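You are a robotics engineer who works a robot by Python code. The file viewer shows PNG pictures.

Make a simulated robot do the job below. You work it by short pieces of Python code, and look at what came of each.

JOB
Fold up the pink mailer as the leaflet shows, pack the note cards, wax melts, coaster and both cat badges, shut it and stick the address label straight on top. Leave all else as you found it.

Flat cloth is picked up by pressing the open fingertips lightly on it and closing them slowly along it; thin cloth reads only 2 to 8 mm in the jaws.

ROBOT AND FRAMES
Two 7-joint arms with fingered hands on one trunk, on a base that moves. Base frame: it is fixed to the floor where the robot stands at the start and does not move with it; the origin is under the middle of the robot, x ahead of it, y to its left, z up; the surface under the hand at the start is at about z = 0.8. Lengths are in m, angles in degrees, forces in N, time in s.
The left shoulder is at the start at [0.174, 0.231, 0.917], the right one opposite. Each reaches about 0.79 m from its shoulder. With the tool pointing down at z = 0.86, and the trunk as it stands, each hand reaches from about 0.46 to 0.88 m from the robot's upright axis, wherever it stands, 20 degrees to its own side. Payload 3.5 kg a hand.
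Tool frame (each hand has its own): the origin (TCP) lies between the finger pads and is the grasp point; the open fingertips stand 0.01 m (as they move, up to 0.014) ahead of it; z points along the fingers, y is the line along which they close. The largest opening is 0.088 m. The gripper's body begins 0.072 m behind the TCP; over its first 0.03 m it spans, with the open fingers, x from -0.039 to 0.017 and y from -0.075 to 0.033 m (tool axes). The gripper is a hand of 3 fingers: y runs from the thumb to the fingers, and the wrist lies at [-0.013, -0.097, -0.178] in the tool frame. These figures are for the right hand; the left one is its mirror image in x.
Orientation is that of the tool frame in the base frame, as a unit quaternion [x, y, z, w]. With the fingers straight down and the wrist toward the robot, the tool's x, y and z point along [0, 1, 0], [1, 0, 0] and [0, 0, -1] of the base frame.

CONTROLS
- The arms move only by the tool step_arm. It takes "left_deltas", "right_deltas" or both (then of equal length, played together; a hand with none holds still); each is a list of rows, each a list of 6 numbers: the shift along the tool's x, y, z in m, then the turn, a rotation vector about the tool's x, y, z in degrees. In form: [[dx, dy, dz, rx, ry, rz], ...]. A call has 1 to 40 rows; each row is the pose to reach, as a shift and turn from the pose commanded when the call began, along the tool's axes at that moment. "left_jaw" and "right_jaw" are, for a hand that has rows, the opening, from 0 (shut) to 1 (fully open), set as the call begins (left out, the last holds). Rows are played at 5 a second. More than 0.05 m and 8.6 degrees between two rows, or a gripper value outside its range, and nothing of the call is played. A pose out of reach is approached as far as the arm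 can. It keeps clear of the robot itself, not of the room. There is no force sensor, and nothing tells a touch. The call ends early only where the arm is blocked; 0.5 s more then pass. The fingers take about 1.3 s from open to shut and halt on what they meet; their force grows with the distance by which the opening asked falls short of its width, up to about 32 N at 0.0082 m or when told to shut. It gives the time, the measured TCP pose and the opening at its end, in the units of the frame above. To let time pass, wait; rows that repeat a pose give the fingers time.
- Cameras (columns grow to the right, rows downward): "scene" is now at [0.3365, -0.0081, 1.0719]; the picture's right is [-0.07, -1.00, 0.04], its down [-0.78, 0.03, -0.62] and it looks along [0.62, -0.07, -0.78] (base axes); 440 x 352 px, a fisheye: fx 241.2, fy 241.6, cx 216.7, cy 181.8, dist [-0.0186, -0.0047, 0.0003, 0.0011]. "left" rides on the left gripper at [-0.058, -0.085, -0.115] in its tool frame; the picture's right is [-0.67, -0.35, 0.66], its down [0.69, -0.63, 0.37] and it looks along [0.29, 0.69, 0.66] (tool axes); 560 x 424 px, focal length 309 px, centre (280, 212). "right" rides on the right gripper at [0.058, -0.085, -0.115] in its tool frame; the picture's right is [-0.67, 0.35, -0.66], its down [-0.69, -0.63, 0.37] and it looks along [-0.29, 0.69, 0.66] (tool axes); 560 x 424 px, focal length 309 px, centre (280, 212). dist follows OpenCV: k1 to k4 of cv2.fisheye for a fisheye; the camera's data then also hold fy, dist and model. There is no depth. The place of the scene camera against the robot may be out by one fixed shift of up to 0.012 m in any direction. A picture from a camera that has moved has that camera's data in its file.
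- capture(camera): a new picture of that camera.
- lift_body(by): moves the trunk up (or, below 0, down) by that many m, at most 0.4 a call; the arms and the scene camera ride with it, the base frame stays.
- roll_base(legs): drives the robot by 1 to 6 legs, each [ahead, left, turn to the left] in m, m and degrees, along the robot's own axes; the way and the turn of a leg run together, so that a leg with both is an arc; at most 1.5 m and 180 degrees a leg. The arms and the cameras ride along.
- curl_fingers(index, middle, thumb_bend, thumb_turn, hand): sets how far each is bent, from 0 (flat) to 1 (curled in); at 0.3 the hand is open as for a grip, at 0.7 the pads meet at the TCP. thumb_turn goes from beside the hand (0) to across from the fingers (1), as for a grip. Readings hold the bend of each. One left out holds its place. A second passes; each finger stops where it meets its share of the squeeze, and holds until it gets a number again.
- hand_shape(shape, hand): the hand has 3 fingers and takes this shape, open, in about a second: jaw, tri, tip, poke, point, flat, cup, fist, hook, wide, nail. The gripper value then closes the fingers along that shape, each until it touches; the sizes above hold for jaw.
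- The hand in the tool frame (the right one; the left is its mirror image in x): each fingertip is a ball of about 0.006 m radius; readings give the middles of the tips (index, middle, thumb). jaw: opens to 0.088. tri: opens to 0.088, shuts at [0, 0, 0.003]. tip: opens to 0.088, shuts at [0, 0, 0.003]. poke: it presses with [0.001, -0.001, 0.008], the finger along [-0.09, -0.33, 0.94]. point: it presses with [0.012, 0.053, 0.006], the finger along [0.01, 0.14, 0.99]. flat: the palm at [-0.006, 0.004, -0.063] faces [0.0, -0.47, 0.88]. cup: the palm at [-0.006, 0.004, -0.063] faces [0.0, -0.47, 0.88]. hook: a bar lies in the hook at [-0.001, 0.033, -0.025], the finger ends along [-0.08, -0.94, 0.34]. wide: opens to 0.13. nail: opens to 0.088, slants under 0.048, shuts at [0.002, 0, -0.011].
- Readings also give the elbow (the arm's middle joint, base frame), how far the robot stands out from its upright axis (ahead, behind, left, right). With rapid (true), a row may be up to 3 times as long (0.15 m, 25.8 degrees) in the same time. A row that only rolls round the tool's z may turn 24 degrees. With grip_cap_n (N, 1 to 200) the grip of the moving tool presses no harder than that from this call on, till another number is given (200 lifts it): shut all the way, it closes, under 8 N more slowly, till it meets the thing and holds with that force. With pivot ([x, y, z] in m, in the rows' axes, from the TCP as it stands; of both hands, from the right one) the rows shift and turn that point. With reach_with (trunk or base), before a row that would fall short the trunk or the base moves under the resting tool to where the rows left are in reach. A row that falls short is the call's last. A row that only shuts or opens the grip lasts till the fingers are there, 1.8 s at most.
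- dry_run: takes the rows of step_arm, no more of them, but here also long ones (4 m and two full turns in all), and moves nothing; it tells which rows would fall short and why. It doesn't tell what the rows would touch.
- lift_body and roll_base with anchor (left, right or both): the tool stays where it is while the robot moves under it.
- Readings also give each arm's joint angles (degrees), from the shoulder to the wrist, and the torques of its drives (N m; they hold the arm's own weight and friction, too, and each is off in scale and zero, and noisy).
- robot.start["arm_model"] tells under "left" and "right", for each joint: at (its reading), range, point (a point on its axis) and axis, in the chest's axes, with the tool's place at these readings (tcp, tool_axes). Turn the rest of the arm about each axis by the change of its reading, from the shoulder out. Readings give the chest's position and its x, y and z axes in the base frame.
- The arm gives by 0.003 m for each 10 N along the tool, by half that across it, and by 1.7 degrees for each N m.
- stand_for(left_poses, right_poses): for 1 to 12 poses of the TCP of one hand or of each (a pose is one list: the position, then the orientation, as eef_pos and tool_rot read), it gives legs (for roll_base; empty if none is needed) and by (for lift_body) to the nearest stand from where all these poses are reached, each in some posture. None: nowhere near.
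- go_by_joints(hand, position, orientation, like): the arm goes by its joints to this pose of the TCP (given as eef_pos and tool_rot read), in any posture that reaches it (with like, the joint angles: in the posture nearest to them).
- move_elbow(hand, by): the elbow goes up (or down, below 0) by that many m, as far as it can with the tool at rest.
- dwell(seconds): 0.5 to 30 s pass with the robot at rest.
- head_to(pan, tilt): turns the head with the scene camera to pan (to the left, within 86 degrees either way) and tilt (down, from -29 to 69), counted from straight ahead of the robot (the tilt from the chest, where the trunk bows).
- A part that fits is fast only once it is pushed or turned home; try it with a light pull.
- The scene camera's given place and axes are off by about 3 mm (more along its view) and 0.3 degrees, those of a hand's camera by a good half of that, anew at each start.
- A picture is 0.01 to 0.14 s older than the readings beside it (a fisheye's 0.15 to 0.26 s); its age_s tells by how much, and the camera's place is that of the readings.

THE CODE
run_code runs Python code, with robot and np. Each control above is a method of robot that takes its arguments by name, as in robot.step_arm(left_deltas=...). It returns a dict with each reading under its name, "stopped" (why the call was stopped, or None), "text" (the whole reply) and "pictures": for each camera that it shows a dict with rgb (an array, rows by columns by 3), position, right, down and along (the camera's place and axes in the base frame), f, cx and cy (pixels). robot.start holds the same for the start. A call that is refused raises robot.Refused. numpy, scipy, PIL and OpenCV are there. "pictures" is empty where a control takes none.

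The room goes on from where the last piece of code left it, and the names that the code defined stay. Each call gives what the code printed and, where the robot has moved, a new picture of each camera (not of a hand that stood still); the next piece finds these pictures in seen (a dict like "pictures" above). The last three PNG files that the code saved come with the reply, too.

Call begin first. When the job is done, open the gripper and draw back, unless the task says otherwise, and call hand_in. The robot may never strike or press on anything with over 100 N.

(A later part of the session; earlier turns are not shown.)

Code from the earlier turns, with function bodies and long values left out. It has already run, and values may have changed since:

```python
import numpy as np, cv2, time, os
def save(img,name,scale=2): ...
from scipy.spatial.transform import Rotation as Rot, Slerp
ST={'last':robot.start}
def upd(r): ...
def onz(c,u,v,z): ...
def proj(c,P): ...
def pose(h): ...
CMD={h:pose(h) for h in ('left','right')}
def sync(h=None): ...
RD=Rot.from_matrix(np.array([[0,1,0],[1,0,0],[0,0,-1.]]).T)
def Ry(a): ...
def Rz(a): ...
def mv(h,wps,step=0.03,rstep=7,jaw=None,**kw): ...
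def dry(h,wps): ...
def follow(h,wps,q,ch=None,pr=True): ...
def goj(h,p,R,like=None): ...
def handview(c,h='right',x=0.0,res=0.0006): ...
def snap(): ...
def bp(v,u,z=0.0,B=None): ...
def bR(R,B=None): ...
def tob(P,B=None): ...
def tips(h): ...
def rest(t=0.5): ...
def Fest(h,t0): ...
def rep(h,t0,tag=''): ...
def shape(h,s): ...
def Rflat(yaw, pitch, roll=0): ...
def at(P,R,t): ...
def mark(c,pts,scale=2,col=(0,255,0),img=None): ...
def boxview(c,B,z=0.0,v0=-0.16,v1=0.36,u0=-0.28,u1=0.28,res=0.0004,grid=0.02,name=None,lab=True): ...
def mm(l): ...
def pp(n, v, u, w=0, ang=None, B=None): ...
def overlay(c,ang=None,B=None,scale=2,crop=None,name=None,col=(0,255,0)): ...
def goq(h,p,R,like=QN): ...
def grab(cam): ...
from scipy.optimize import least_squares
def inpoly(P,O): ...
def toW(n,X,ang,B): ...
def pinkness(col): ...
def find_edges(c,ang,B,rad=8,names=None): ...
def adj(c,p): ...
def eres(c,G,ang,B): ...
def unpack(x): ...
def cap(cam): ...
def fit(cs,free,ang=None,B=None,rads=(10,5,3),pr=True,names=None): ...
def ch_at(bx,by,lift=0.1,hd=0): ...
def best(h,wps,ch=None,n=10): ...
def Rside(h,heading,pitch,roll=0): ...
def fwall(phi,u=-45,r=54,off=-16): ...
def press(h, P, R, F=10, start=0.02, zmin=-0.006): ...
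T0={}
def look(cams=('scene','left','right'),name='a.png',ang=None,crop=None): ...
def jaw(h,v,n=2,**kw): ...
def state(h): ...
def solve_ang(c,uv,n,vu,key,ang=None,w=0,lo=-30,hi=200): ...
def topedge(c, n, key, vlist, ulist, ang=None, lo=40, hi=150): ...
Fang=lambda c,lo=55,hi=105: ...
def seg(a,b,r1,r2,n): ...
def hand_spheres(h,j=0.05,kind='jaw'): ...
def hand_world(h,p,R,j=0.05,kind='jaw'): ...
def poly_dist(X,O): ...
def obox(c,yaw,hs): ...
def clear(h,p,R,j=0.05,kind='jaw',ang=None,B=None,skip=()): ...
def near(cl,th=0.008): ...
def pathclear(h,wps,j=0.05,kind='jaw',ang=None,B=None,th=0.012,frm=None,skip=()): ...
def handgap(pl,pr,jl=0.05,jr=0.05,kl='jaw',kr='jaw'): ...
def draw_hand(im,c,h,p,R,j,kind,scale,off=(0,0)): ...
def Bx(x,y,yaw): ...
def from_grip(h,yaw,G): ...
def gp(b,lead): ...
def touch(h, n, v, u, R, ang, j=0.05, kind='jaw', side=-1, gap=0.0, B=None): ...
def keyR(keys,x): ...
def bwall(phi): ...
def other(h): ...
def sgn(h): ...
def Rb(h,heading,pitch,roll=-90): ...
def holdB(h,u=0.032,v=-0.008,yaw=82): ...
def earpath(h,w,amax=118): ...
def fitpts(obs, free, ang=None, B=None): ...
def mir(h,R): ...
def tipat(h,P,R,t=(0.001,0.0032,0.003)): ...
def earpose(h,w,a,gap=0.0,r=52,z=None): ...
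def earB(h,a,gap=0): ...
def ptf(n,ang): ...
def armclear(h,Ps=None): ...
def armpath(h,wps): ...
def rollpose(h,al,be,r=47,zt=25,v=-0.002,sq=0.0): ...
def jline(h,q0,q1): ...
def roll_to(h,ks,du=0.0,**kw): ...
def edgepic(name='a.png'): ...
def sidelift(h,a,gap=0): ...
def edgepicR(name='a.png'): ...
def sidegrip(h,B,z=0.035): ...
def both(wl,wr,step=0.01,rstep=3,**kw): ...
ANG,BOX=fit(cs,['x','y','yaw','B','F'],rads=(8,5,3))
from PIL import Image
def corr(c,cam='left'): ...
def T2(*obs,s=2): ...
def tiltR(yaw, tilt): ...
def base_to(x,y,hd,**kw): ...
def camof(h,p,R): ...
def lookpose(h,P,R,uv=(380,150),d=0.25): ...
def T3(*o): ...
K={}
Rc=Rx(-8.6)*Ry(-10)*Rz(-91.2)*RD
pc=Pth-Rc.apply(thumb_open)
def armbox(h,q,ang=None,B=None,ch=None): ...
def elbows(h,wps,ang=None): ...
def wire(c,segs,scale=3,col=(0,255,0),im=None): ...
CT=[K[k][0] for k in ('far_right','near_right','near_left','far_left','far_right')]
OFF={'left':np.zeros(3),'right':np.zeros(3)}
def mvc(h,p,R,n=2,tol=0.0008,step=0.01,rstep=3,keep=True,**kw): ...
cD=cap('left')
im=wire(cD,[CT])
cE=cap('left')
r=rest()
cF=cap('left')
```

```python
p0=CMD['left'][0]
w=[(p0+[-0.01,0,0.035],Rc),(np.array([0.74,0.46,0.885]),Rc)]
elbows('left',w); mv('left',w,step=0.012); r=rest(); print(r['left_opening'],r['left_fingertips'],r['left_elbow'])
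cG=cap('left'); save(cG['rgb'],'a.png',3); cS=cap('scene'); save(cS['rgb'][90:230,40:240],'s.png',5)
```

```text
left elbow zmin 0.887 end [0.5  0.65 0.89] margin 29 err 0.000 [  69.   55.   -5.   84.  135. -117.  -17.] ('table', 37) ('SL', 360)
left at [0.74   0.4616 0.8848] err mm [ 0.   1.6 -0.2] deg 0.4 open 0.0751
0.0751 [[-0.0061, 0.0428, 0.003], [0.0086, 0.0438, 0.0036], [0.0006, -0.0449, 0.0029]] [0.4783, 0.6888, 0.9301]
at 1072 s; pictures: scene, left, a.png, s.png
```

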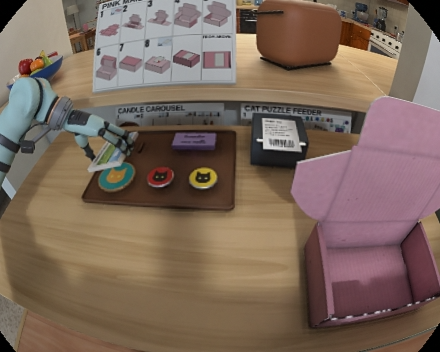

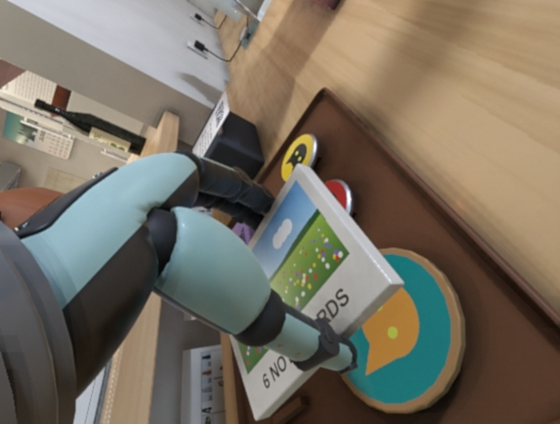

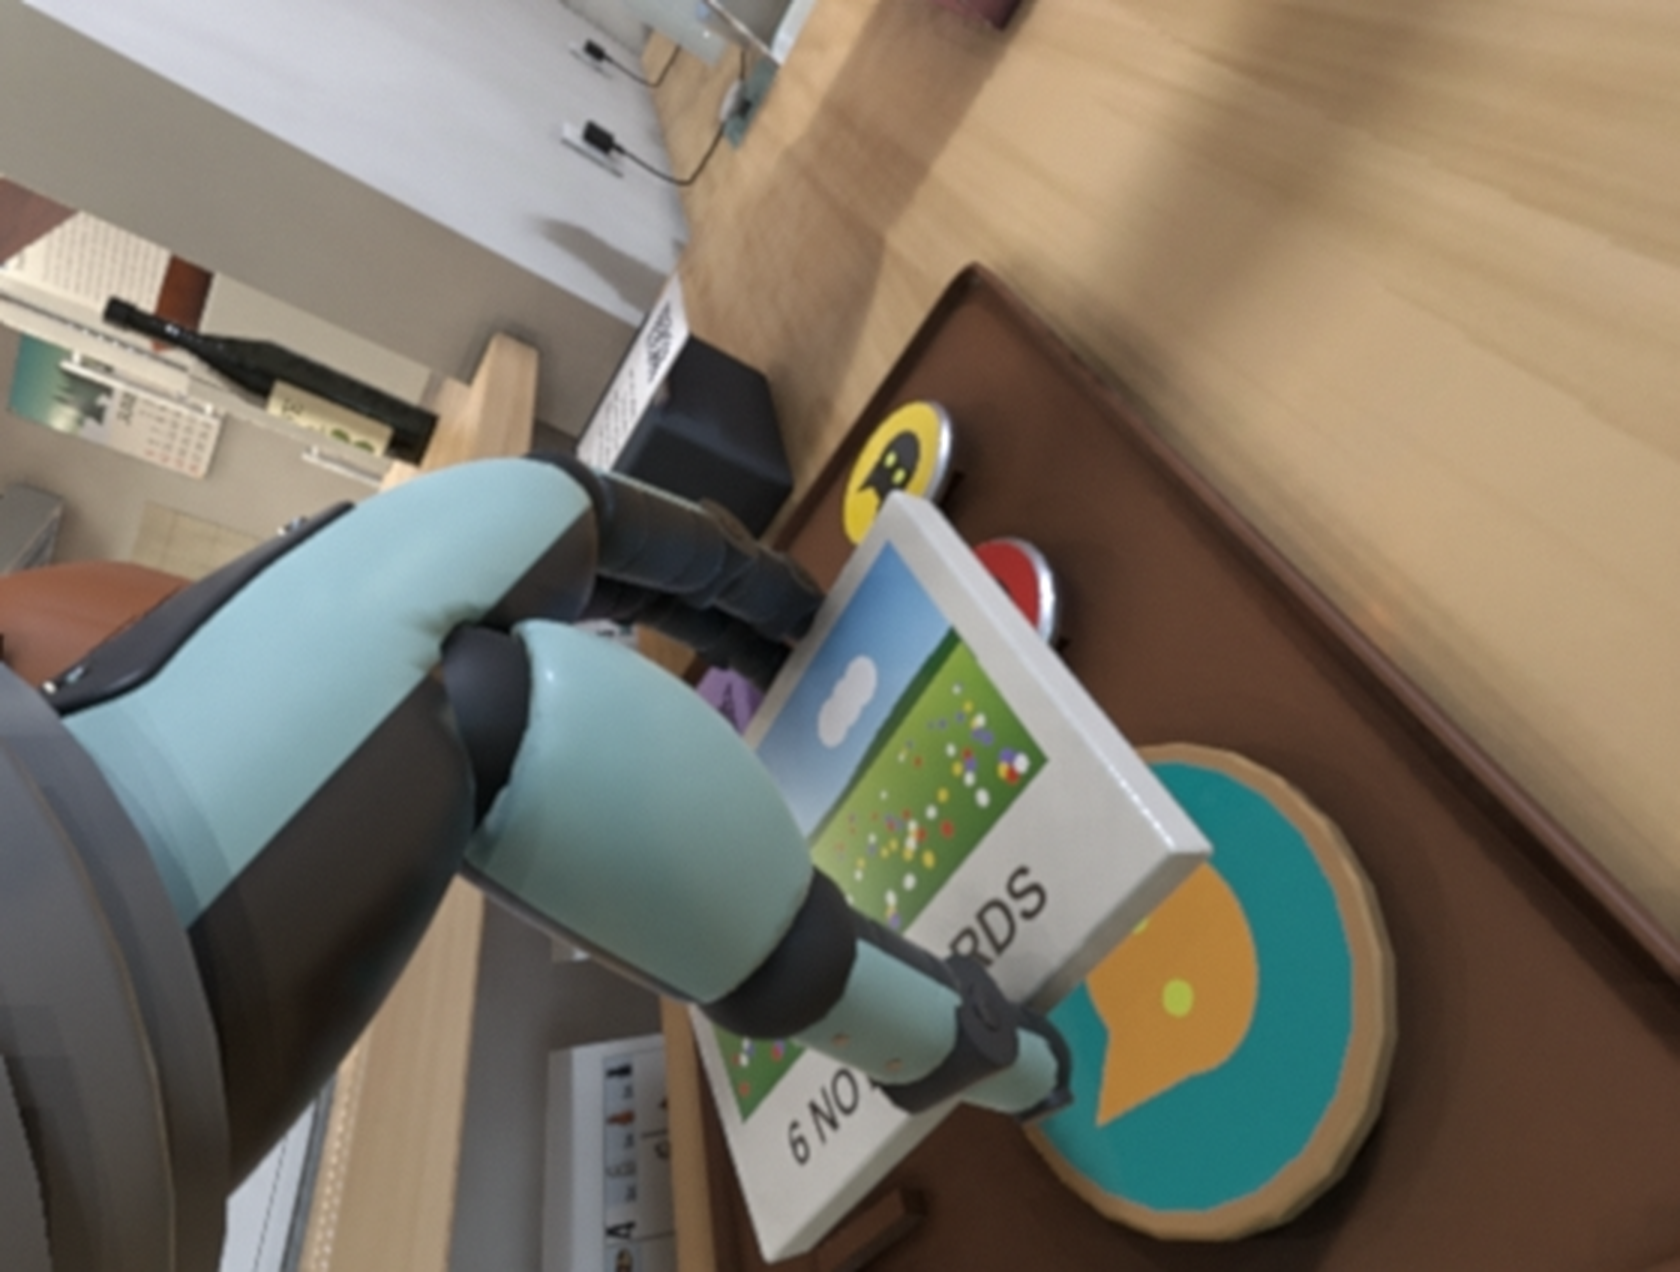

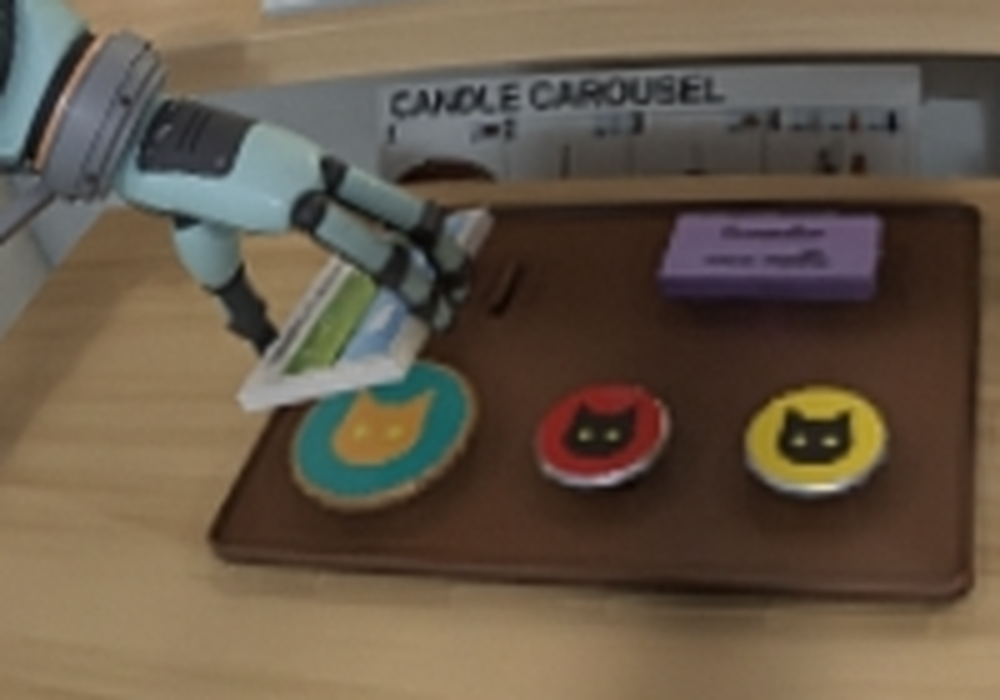

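```python
def fitrigid(c,M,uv,s=3):
    uv=(np.array(uv,float)+.5)/s-.5; M=np.array(M); ctr=M.mean(0)
    def T(x,P): return Rot.from_rotvec(x[3:]).apply(np.array(P)-ctr)+ctr+x[:3]
    return T,uv
names=['near_right','near_right_bot','near_left','near_left_bot','far_left','pic_nr','pic_nl','pic_fl']
M=np.array([K[k][0] for k in names]); uv=(np.array([(893,491),(929,500),(1177,853),(1213,851),(769,1262),(890,541),(1048,760),(743,1123)])+.5)/3-.5
p,R=pose('left'); ctr=M.mean(0)
Tf=lambda x,P: Rot.from_rotvec(x[3:]).apply(np.array(P)-ctr)+ctr+x[:3]
s_=least_squares(lambda x:(proj(cG,Tf(x,M))-uv).ravel(),np.r_[p-pc,0,0,0]); print(np.round(s_.fun,1),np.degrees(s_.x[3:]))
top=Tf(s_.x,CT[:4]); nrm=np.cross(top[0]-top[1],top[2]-top[1]); nrm/=np.linalg.norm(nrm); nrm*=np.sign(nrm[2])
CARD=R.inv().apply(np.vstack([top,top-0.008*nrm])-p); print(np.round(CARD*1000,1),nrm)
upd(robot.lift_body(by=0.06,anchor='left')); r=rest(); sync(); print(r['chest position'],r['left_eef_pos'],r['left_elbow'],r['left_joint angles'],r['left_opening'],r['right_eef_pos'])
cs=[cap('scene'),cap('right')]; a_,B_=fit(cs,['x','y','yaw','lid']); 
```

```text
[-0.8 -0.1  0.6  0.5 -0.3 -0.4  0.7  0.5 -1.4  0.5 -0.8  0.2  0.2 -0.1
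  1.6 -1.1] [-0.7807  4.8938 -1.1886]
[[ 69.6  39.4  15. ]
 [-32.6  39.6 -12.1]
 [-33.6 -41.   -9.3]
 [ 74.2 -38.8  21.7]
 [ 67.5  39.7  22.7]
 [-34.7  39.9  -4.4]
 [-35.6 -40.7  -1.6]
 [ 72.1 -38.5  29.4]] [0.0789 0.179  0.9807]
[0.1629, 0.2489, 1.0541] [0.74, 0.4605, 0.8847] [0.4567, 0.6706, 0.9669] [62.7, 57.3, -22.6, 77.0, 132.1, -96.7, -37.9] 0.0751 [0.4426, -0.1908, 1.0435]
fit [ 0.5032 -0.0001  0.8032] yaw -4.7 {'lid': 0.2} res [0.68, 1.64] {'base': 3, 'F': 8, 'B': 9, 'lid': 3, 'T': 68, 'eBL': 7, 'wL': 35, 'SL': 32, 'eFR': 3, 'wR': 29, 'SR': 27, 'sR': 21, 'IR': 20, 'eFL': 4, 'sL': 21, 'IL': 15, 'eBR': 3}
at 1074 s; pictures: scene, right
```

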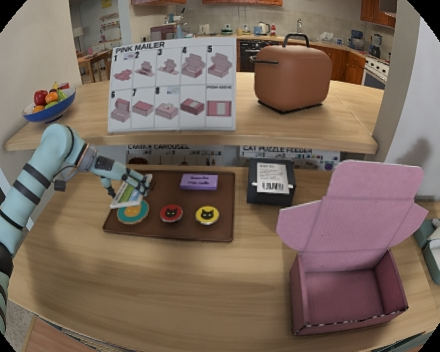

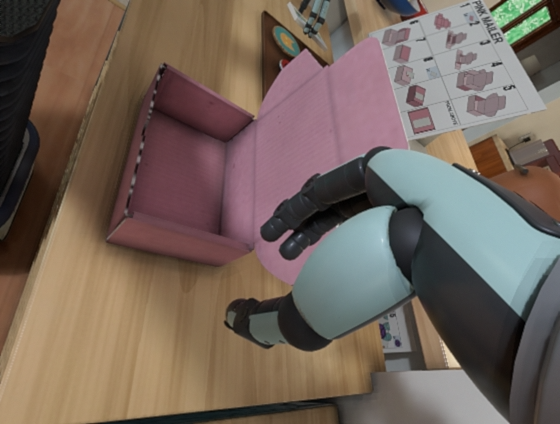

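```python
def level(Rnom,n_tool):
    n=Rnom.apply(n_tool); ax=np.cross(n,[0,0,1]); return Rot.from_rotvec(ax/np.linalg.norm(ax)*np.arcsin(np.linalg.norm(ax)))*Rnom
nt=(CARD[:4]-CARD[4:]).mean(0); nt/=np.linalg.norm(nt)
Rpl=level(bR(Ry(-15)*Rz(-90)*RD),nt); print(np.round(bR(Rot.identity()).inv().apply(Rpl.apply(CARD))*1000,1))
def itemclear(pts,p,R,ang=None,B=None):
    Q=np.array([tob(x,B) for x in p+R.apply(pts)]); return 'v %.0f..%.0f u %.0f..%.0f z %.0f..%.0f'%tuple(1000*np.array([Q[:,0].min(),Q[:,0].max(),Q[:,1].min(),Q[:,1].max(),Q[:,2].min(),Q[:,2].max()]))
ctrC=CARD[4:].mean(0)
ppl=bp(0.005,0.036,0.003)-Rpl.apply(ctrC); print(ppl,itemclear(CARD,ppl,Rpl),near(clear('left',ppl,Rpl,1.0),0.03))
hov=ppl+[-0.012,0,0.105]
w=[(np.array([0.60,0.38,0.91]),Rpl),(np.array([0.475,0.25,0.925]),Rpl),(hov,Rpl)]
pathclear('left',w,j=0.86,th=0.04); elbows('left',w+[(ppl,Rpl)]); print(dry('left',w+[(ppl,Rpl)]))
```

```text
[[ 71.1 -39.5   1.9]
 [-34.6 -39.7   1.9]
 [-34.8  40.9   1.9]
 [ 77.3  38.8  -0.5]
 [ 71.1 -39.5  -6.1]
 [-34.6 -39.7  -6.1]
 [-34.8  40.9  -6.1]
 [ 77.3  38.8  -8.5]]
[0.489  0.0389 0.8129] v -50..63 u -4..77 z 1..12 indextip/base:-2 indextip/table:0 middletip/base:1 thumbtip/base:4 middletip/table:4 thumbtip/table:6 thumbtip/IL:9 index/base:10 thumbtip/eFL:13 index/table:13 middle/base:14 thumb/IL:14 thumbtip/SL:15 middle/table:17 thumb/eFL:18 thumb/SL:20 thumbtip/eBL:20 thumb/base:21 palm/F:22 thumb/table:23 index/F:25 thumb/F:25 thumb/eBL:28 flange/sL:28 flange/IL:28 thumb/sL:29
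left n=58 indextip/sL:33@45 indextip/SL:33@45 indextip/IL:33@46 thumbtip/sL:35@55 thumbtip/IL:35@55 indextip/eFL:35@45 thumbtip/tray:35@0 thumbtip/SL:35@54 middletip/sL:36@45 middletip/SL:36@45 middletip/IL:36@46 thumbtip/eFL:38@54 middletip/eFL:39@45
left elbow zmin 0.940 end [0.52 0.41 0.97] margin 5 err 0.000 [ 88.  13. -70. 101.  74. -77.  32.] ('table', 90) ('SL', 66)
every row is in reach
left fingertips at the last pose, as now bent (base frame): [[0.479, -0.002, 0.81], [0.493, -0.005, 0.812], [0.491, 0.085, 0.814]]
at 1074 s; pictures: scene
```

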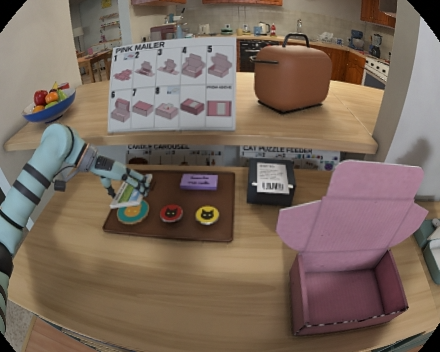

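```python
base_to(0.04,0.24,-4.2)
w=[(np.array([0.58,0.36,0.915]),Rpl),(np.array([0.48,0.22,0.93]),Rpl),(hov,Rpl)]
pathclear('left',w,j=0.86,th=0.03); elbows('left',w+[(ppl,Rpl)])
mv('left',w,step=0.014,rstep=3); r=rest(); print(r['left_opening'],r['left_elbow'],r['left_joint angles'])
upd(robot.head_to(pan=-20,tilt=35)); rest()
cs=look(); a_,B_=fit(cs,['x','y','yaw','lid'])
```

```text
base [0.0357, 0.2396, -4.0] L [0.6655, 0.4481, 0.8848] R [0.3694, -0.2052, 1.0445] stands [0.641, 0.263, 0.514, 0.565]
left n=50 
left elbow zmin 0.946 end [0.44 0.42 0.96] margin 22 err 0.000 [ 86.  16. -65.  91.  79. -73.  15.] ('table', 105) ('SL', 66)
left at [0.4774 0.0398 0.9177] err mm [ 0.4  0.9 -0.2] deg 0.3 open 0.0747
0.0747 [0.4574, 0.4079, 1.0099] [94.0, 16.7, -54.5, 95.7, 91.8, -88.5, 23.5]
fit [ 0.5006 -0.003   0.8032] yaw -3.6 {'lid': -0.8} res [0.48, 0.63, 0.76] {'base': 48, 'F': 32, 'B': 13, 'lid': 2, 'T': 56, 'eBL': 10, 'wL': 21, 'SL': 31, 'sL': 5, 'eFR': 19, 'eBR': 1, 'wR': 27, 'SR': 55, 'sR': 34, 'IR': 20, 'eFL': 10, 'IL': 1}
at 1086 s; pictures: scene, right, left
```

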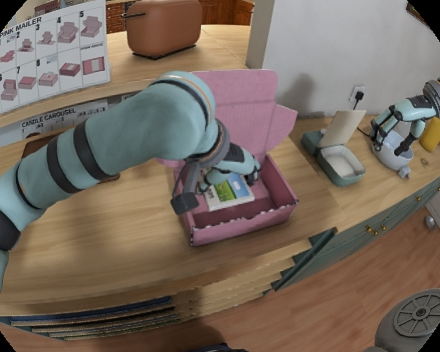

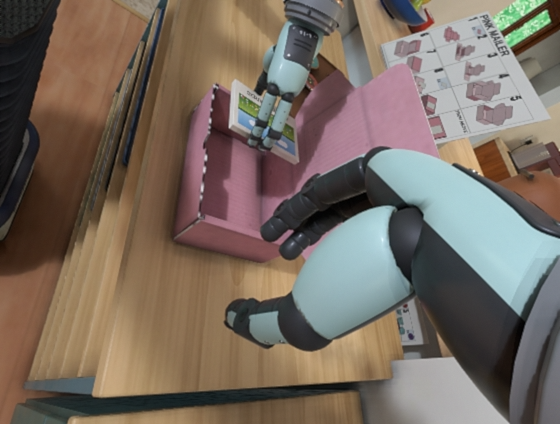

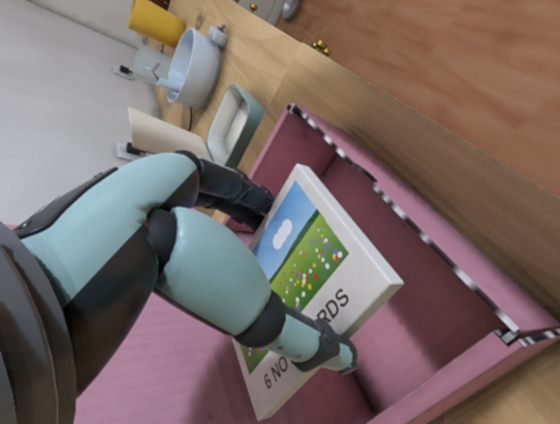

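```python
for c in cs: fit([c],['x','y','yaw'])
p,R=pose('left'); W=p+R.apply(CARD); segs=[W[[0,1,2,3,0]],W[[4,5,6,7,4]]]
Image.fromarray(wire(cs[1],segs,3,(255,255,0),overlay(cs[1],a_,B_,scale=3))).save('a.png')
Image.fromarray(wire(cs[2],segs,5,(255,255,0),overlay(cs[2],a_,B_,scale=5))[200:1400,750:2000]).save('b.png')
```

```text
fit [ 0.5009 -0.0027  0.8032] yaw -3.6 {} res [0.44] {'base': 9, 'F': 13, 'B': 11, 'lid': 1, 'T': 31, 'eBL': 10, 'wL': 6, 'SL': 19, 'sL': 3, 'eFR': 10, 'wR': 25, 'SR': 34, 'sR': 21, 'IR': 21}
fit [ 0.5015 -0.0037  0.8032] yaw -4.5 {} res [0.42] {'base': 39, 'F': 2, 'T': 1, 'eFR': 9, 'SR': 24, 'sR': 14}
fit [0.4983 0.0035 0.8032] yaw -6.3 {} res [0.46] {'base': 3, 'F': 9, 'B': 2, 'lid': 1, 'T': 23, 'eFL': 9, 'wL': 17, 'SL': 13, 'sL': 3, 'IL': 3, 'eBR': 2, 'wR': 1, 'SR': 1}
at 1086 s; pictures: a.png, b.png
```

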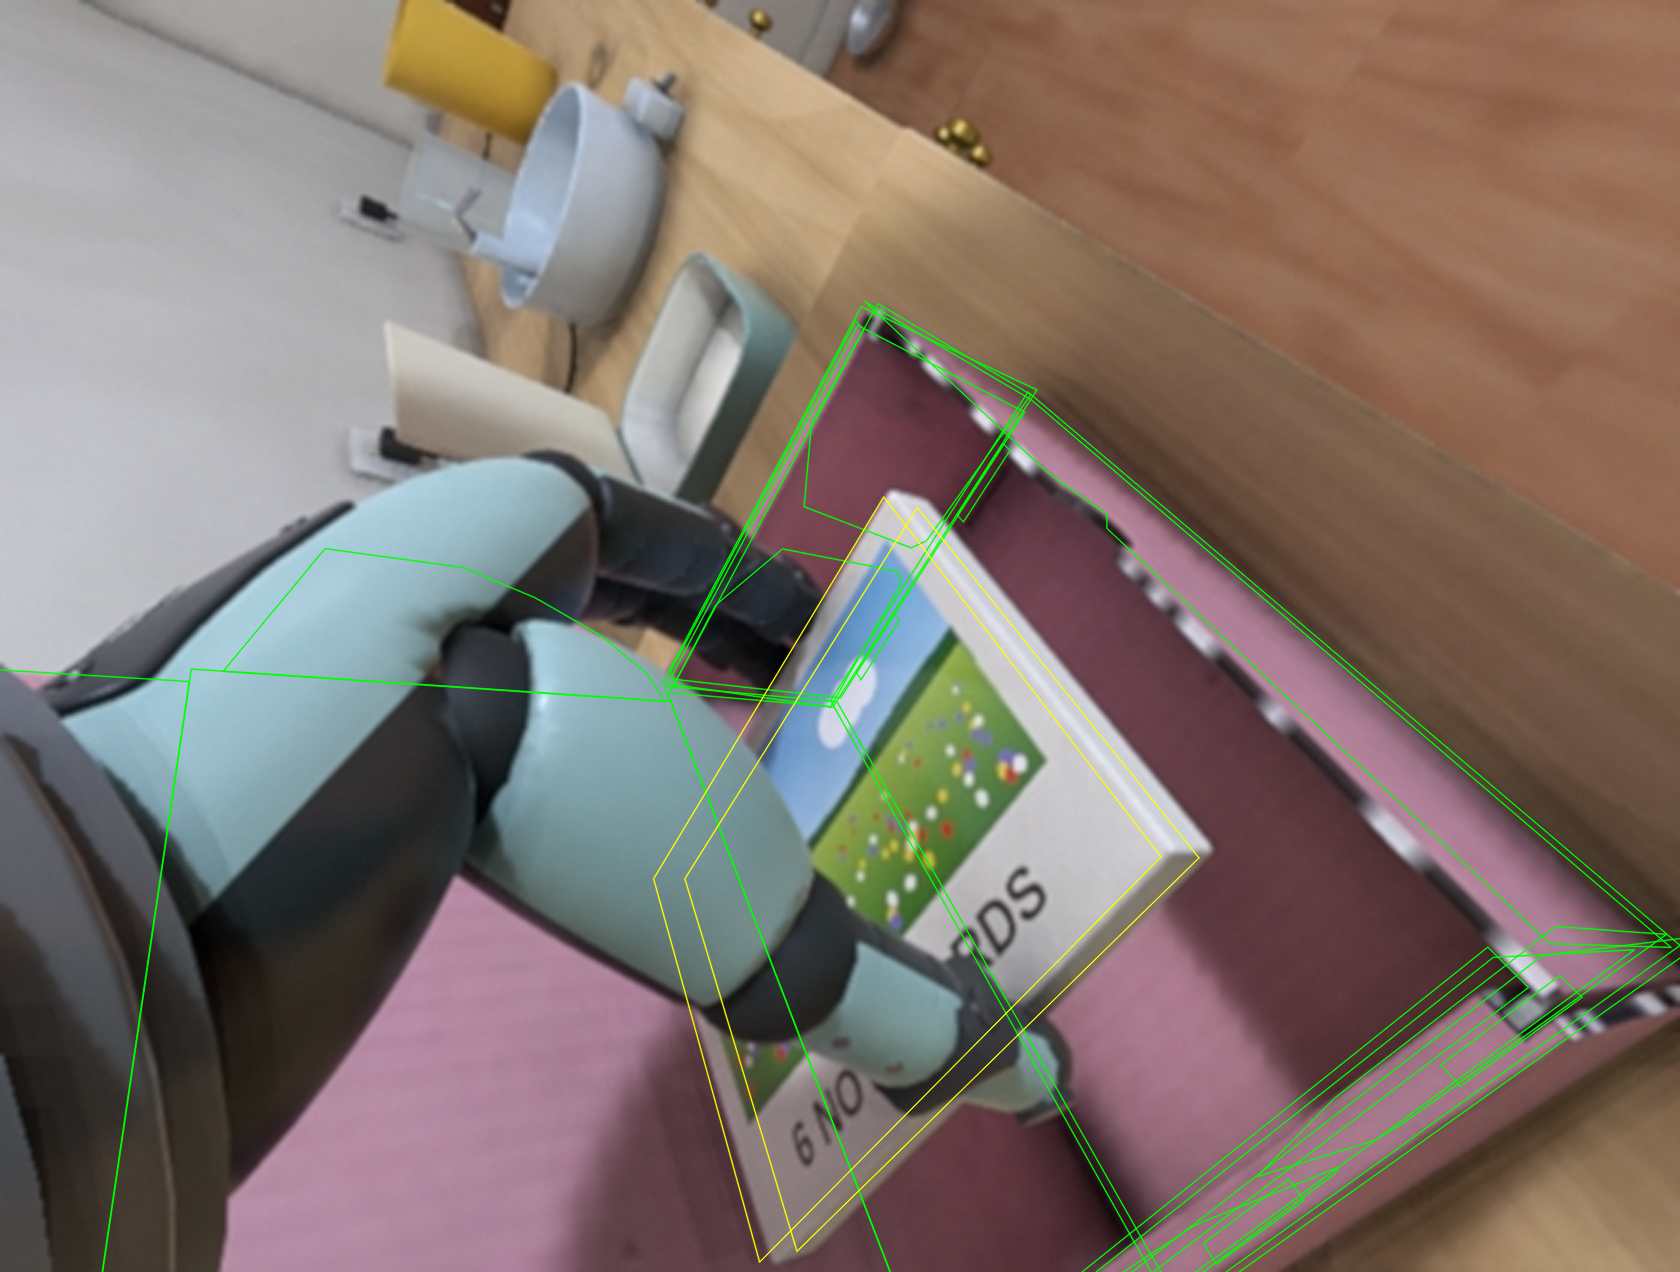

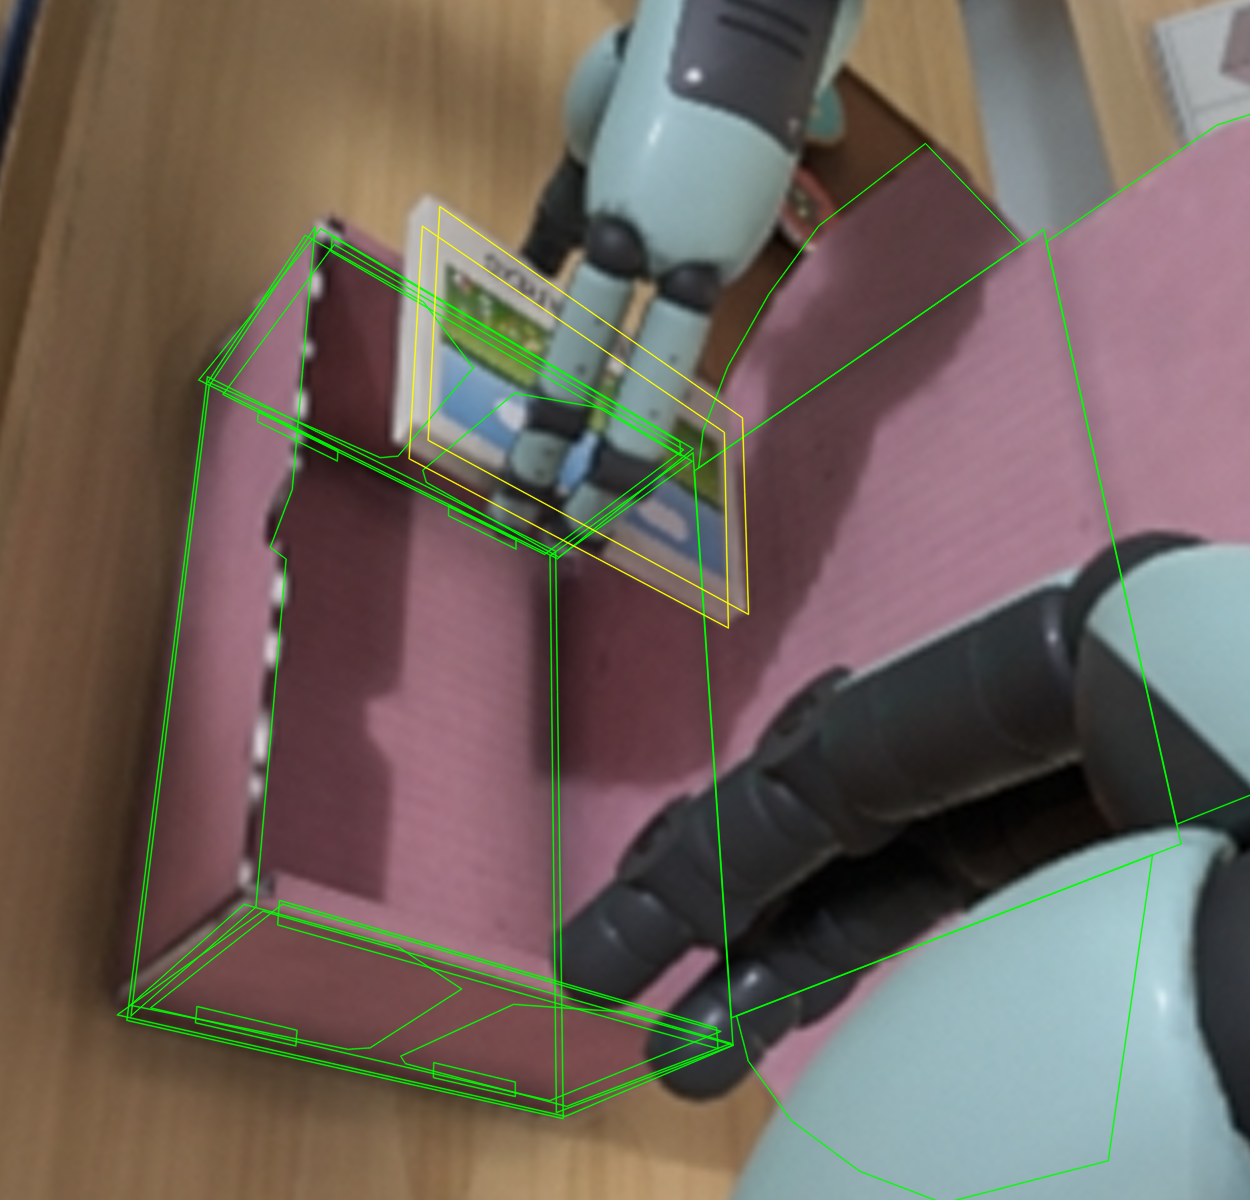

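```python
BOX={'o':np.array([0.5005,-0.0005,0.8032]),'yaw':-4.4}; ANG['lid']=-0.8
ppl=bp(0.006,0.034,0.003)-Rpl.apply(ctrC); OFF['left']=np.zeros(3)
mv('left',[(ppl+[-0.003,0,0.07],Rpl)],step=0.01,quiet=True)
mvc('left',ppl+[0,0,0.012],Rpl,n=1,step=0.008); T0['left']=ST['last']['left_joint torques']
for dz in (0.006,0.003,0.001):
    mv('left',(ppl+OFF['left']+[0,0,dz],Rpl),step=0.003,quiet=True); r=rest(); f=Fest('left',T0['left']); print(dz,'F',f,np.round([tob(t)*1000 for t in tips('left')],1).tolist(),r['left_opening'])
    if f[2]>2.5: break
save(cap('left')['rgb'],'a.png',2)
```

```text
left at [0.4894 0.0343 0.8246] err [-0.  -0.1 -0.3] off [0. 0. 0.] deg 0.4
0.006 F [ 0.5 -0.7 -0.4] [[-17.6, -8.9, 10.4], [-4.5, -10.1, 12.6], [-13.5, 78.5, 15.4]] 0.0738
0.003 F [0.4 0.4 0.3] [[-19.7, -8.6, 7.3], [-6.7, -9.9, 9.5], [-15.6, 78.7, 12.3]] 0.0738
0.001 F [0.2 0.6 3.3] [[-19.6, -8.5, 6.3], [-6.6, -9.8, 8.5], [-15.0, 78.7, 11.0]] 0.0745
at 1094 s; pictures: scene, left, a.png
```

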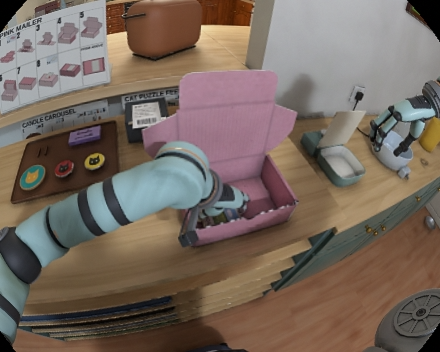

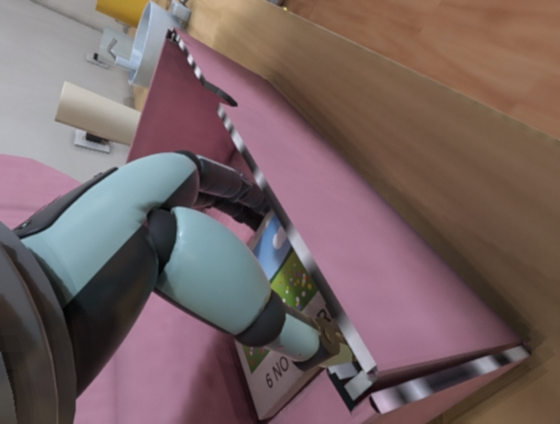

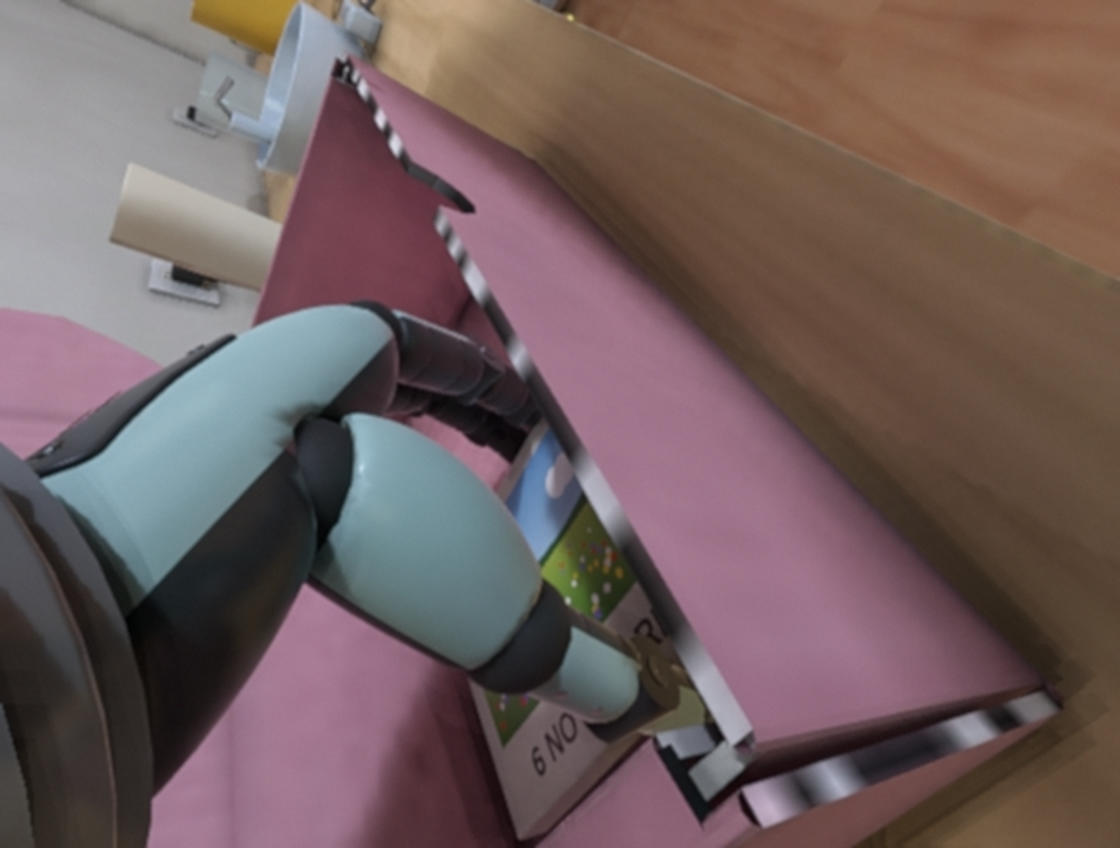

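```python
mv('left',(CMD['left'][0]+[0,0,0.001],Rpl),quiet=True)
r=jaw('left',1.0,n=5); print(r['left_opening'],np.round([tob(t)*1000 for t in tips('left')],1).tolist())
mv('left',[(CMD['left'][0]+[0,0,0.03],Rpl),(CMD['left'][0]+[-0.005,0,0.115],Rpl)],step=0.01)
wv=lookpose('left',bp(0,0.01,0.0),bR(Ry(5)*Rz(-60)*RD),(390,200),0.27); print(wv[0]); pathclear('left',[wv],j=1,th=0.03); elbows('left',[wv])
rest(); cs=look(('left','right'))
```

```text
0.0833 [[-19.9, -15.1, 5.7], [-5.4, -15.6, 7.4], [-15.2, 83.6, 12.4]]
left at [0.4836 0.0338 0.9288] err mm [-0.8 -0.6 -1.1] deg 0.3 open 0.0833
[0.5292 0.0899 0.911 ]
left n=10 middle/lid:8@9 middletip/lid:12@9 palm/lid:20@9 index/lid:22@9 indextip/lid:24@9 palm/wL:24@9 middletip/B:29@9 middle/wL:30@9
left elbow zmin 1.016 end [0.46 0.45 1.02] margin 39 err 0.000 [ 92.  26. -55.  91.  97. -86.  47.] ('table', 165) ('T', 78)
at 1100 s; pictures: scene, left, a.png
```

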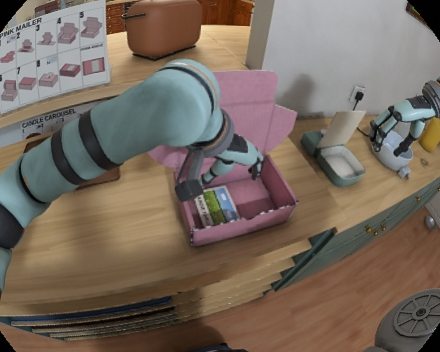

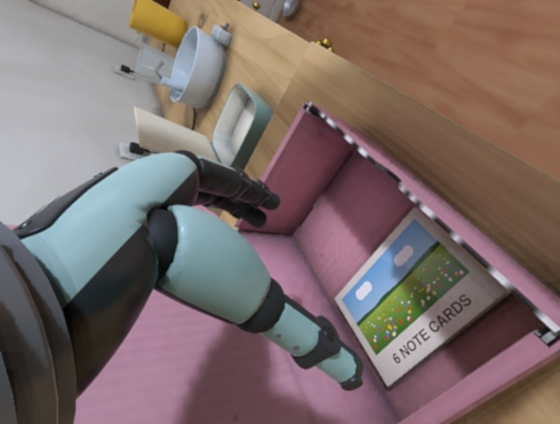

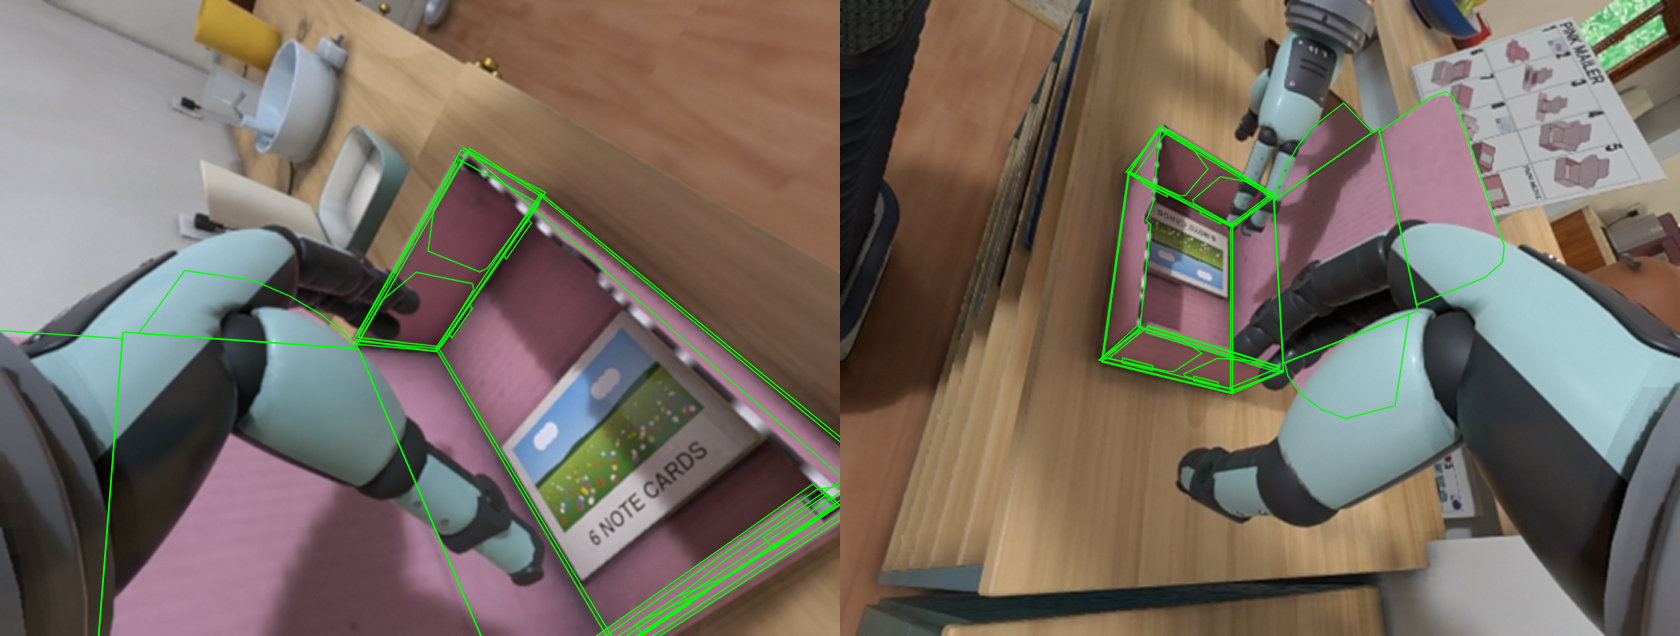

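```python
c=cs[0]
for nm,uv in (('far right',(335,297)),('far left',(387,386)),('near right',(416,209))): print(nm,np.round(tob(onz(c,*uv,0.8112))*1000))
Rw=Rz(-3.5)*Ry(-10)*RD; pw=np.array([0.858,0.305,0.8205])
w=[(np.array([0.48,0.22,0.95]),Rpl),(np.array([0.60,0.33,0.93]),Ry(-10)*Rz(-40)*RD),(np.array([0.70,0.35,0.90]),Rw)]
pathclear('left',w,j=1,th=0.03); elbows('left',w)
mv('left',w,step=0.025,rstep=6,jaw=0.75); rest(); cA=cap('left')
upd(robot.head_to(pan=5,tilt=30))
base_to(0.10,0.21,-4.0)
w=[(pw+[-0.03,0,0.07],Rw),(pw+[0,0,0.035],Rw)]
pathclear('left',w,j=0.75,th=0.04); elbows('left',w+[(pw,Rw)]); cB=cap('left')
save(cA['rgb'],'a.png',3); save(cB['rgb'],'b.png',3)
```

```text
far right [57. -5.  8.]
far left [59. 74.  8.]
near right [-51.  -3.   8.]
left n=47 
left elbow zmin 1.013 end [0.42 0.61 1.01] margin 22 err 0.000 [ 80.  54. -52.  99.  68. -90.  88.] ('table', 163) ('T', 98)
left at [0.701  0.3499 0.9003] err mm [ 1.  -0.1  0.3] deg 0.1 open 0.0673
base [0.0983, 0.2123, -3.9] L [0.7643, 0.3194, 0.9004] R [0.4351, -0.236, 1.0429] stands [0.709, 0.239, 0.463, 0.566]
left n=12 thumbtip/tray:4@11 indextip/tray:16@11 middletip/tray:16@11 thumb/tray:22@11 index/tray:30@11 middle/tray:30@11
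left elbow zmin 0.954 end [0.5  0.5  0.95] margin 45 err 0.000 [ 76.  35. -45.  66.  52. -73.  65.] ('tray', 79) ('wL', 154)
at 1109 s; pictures: scene, right, left, a.png, b.png
```

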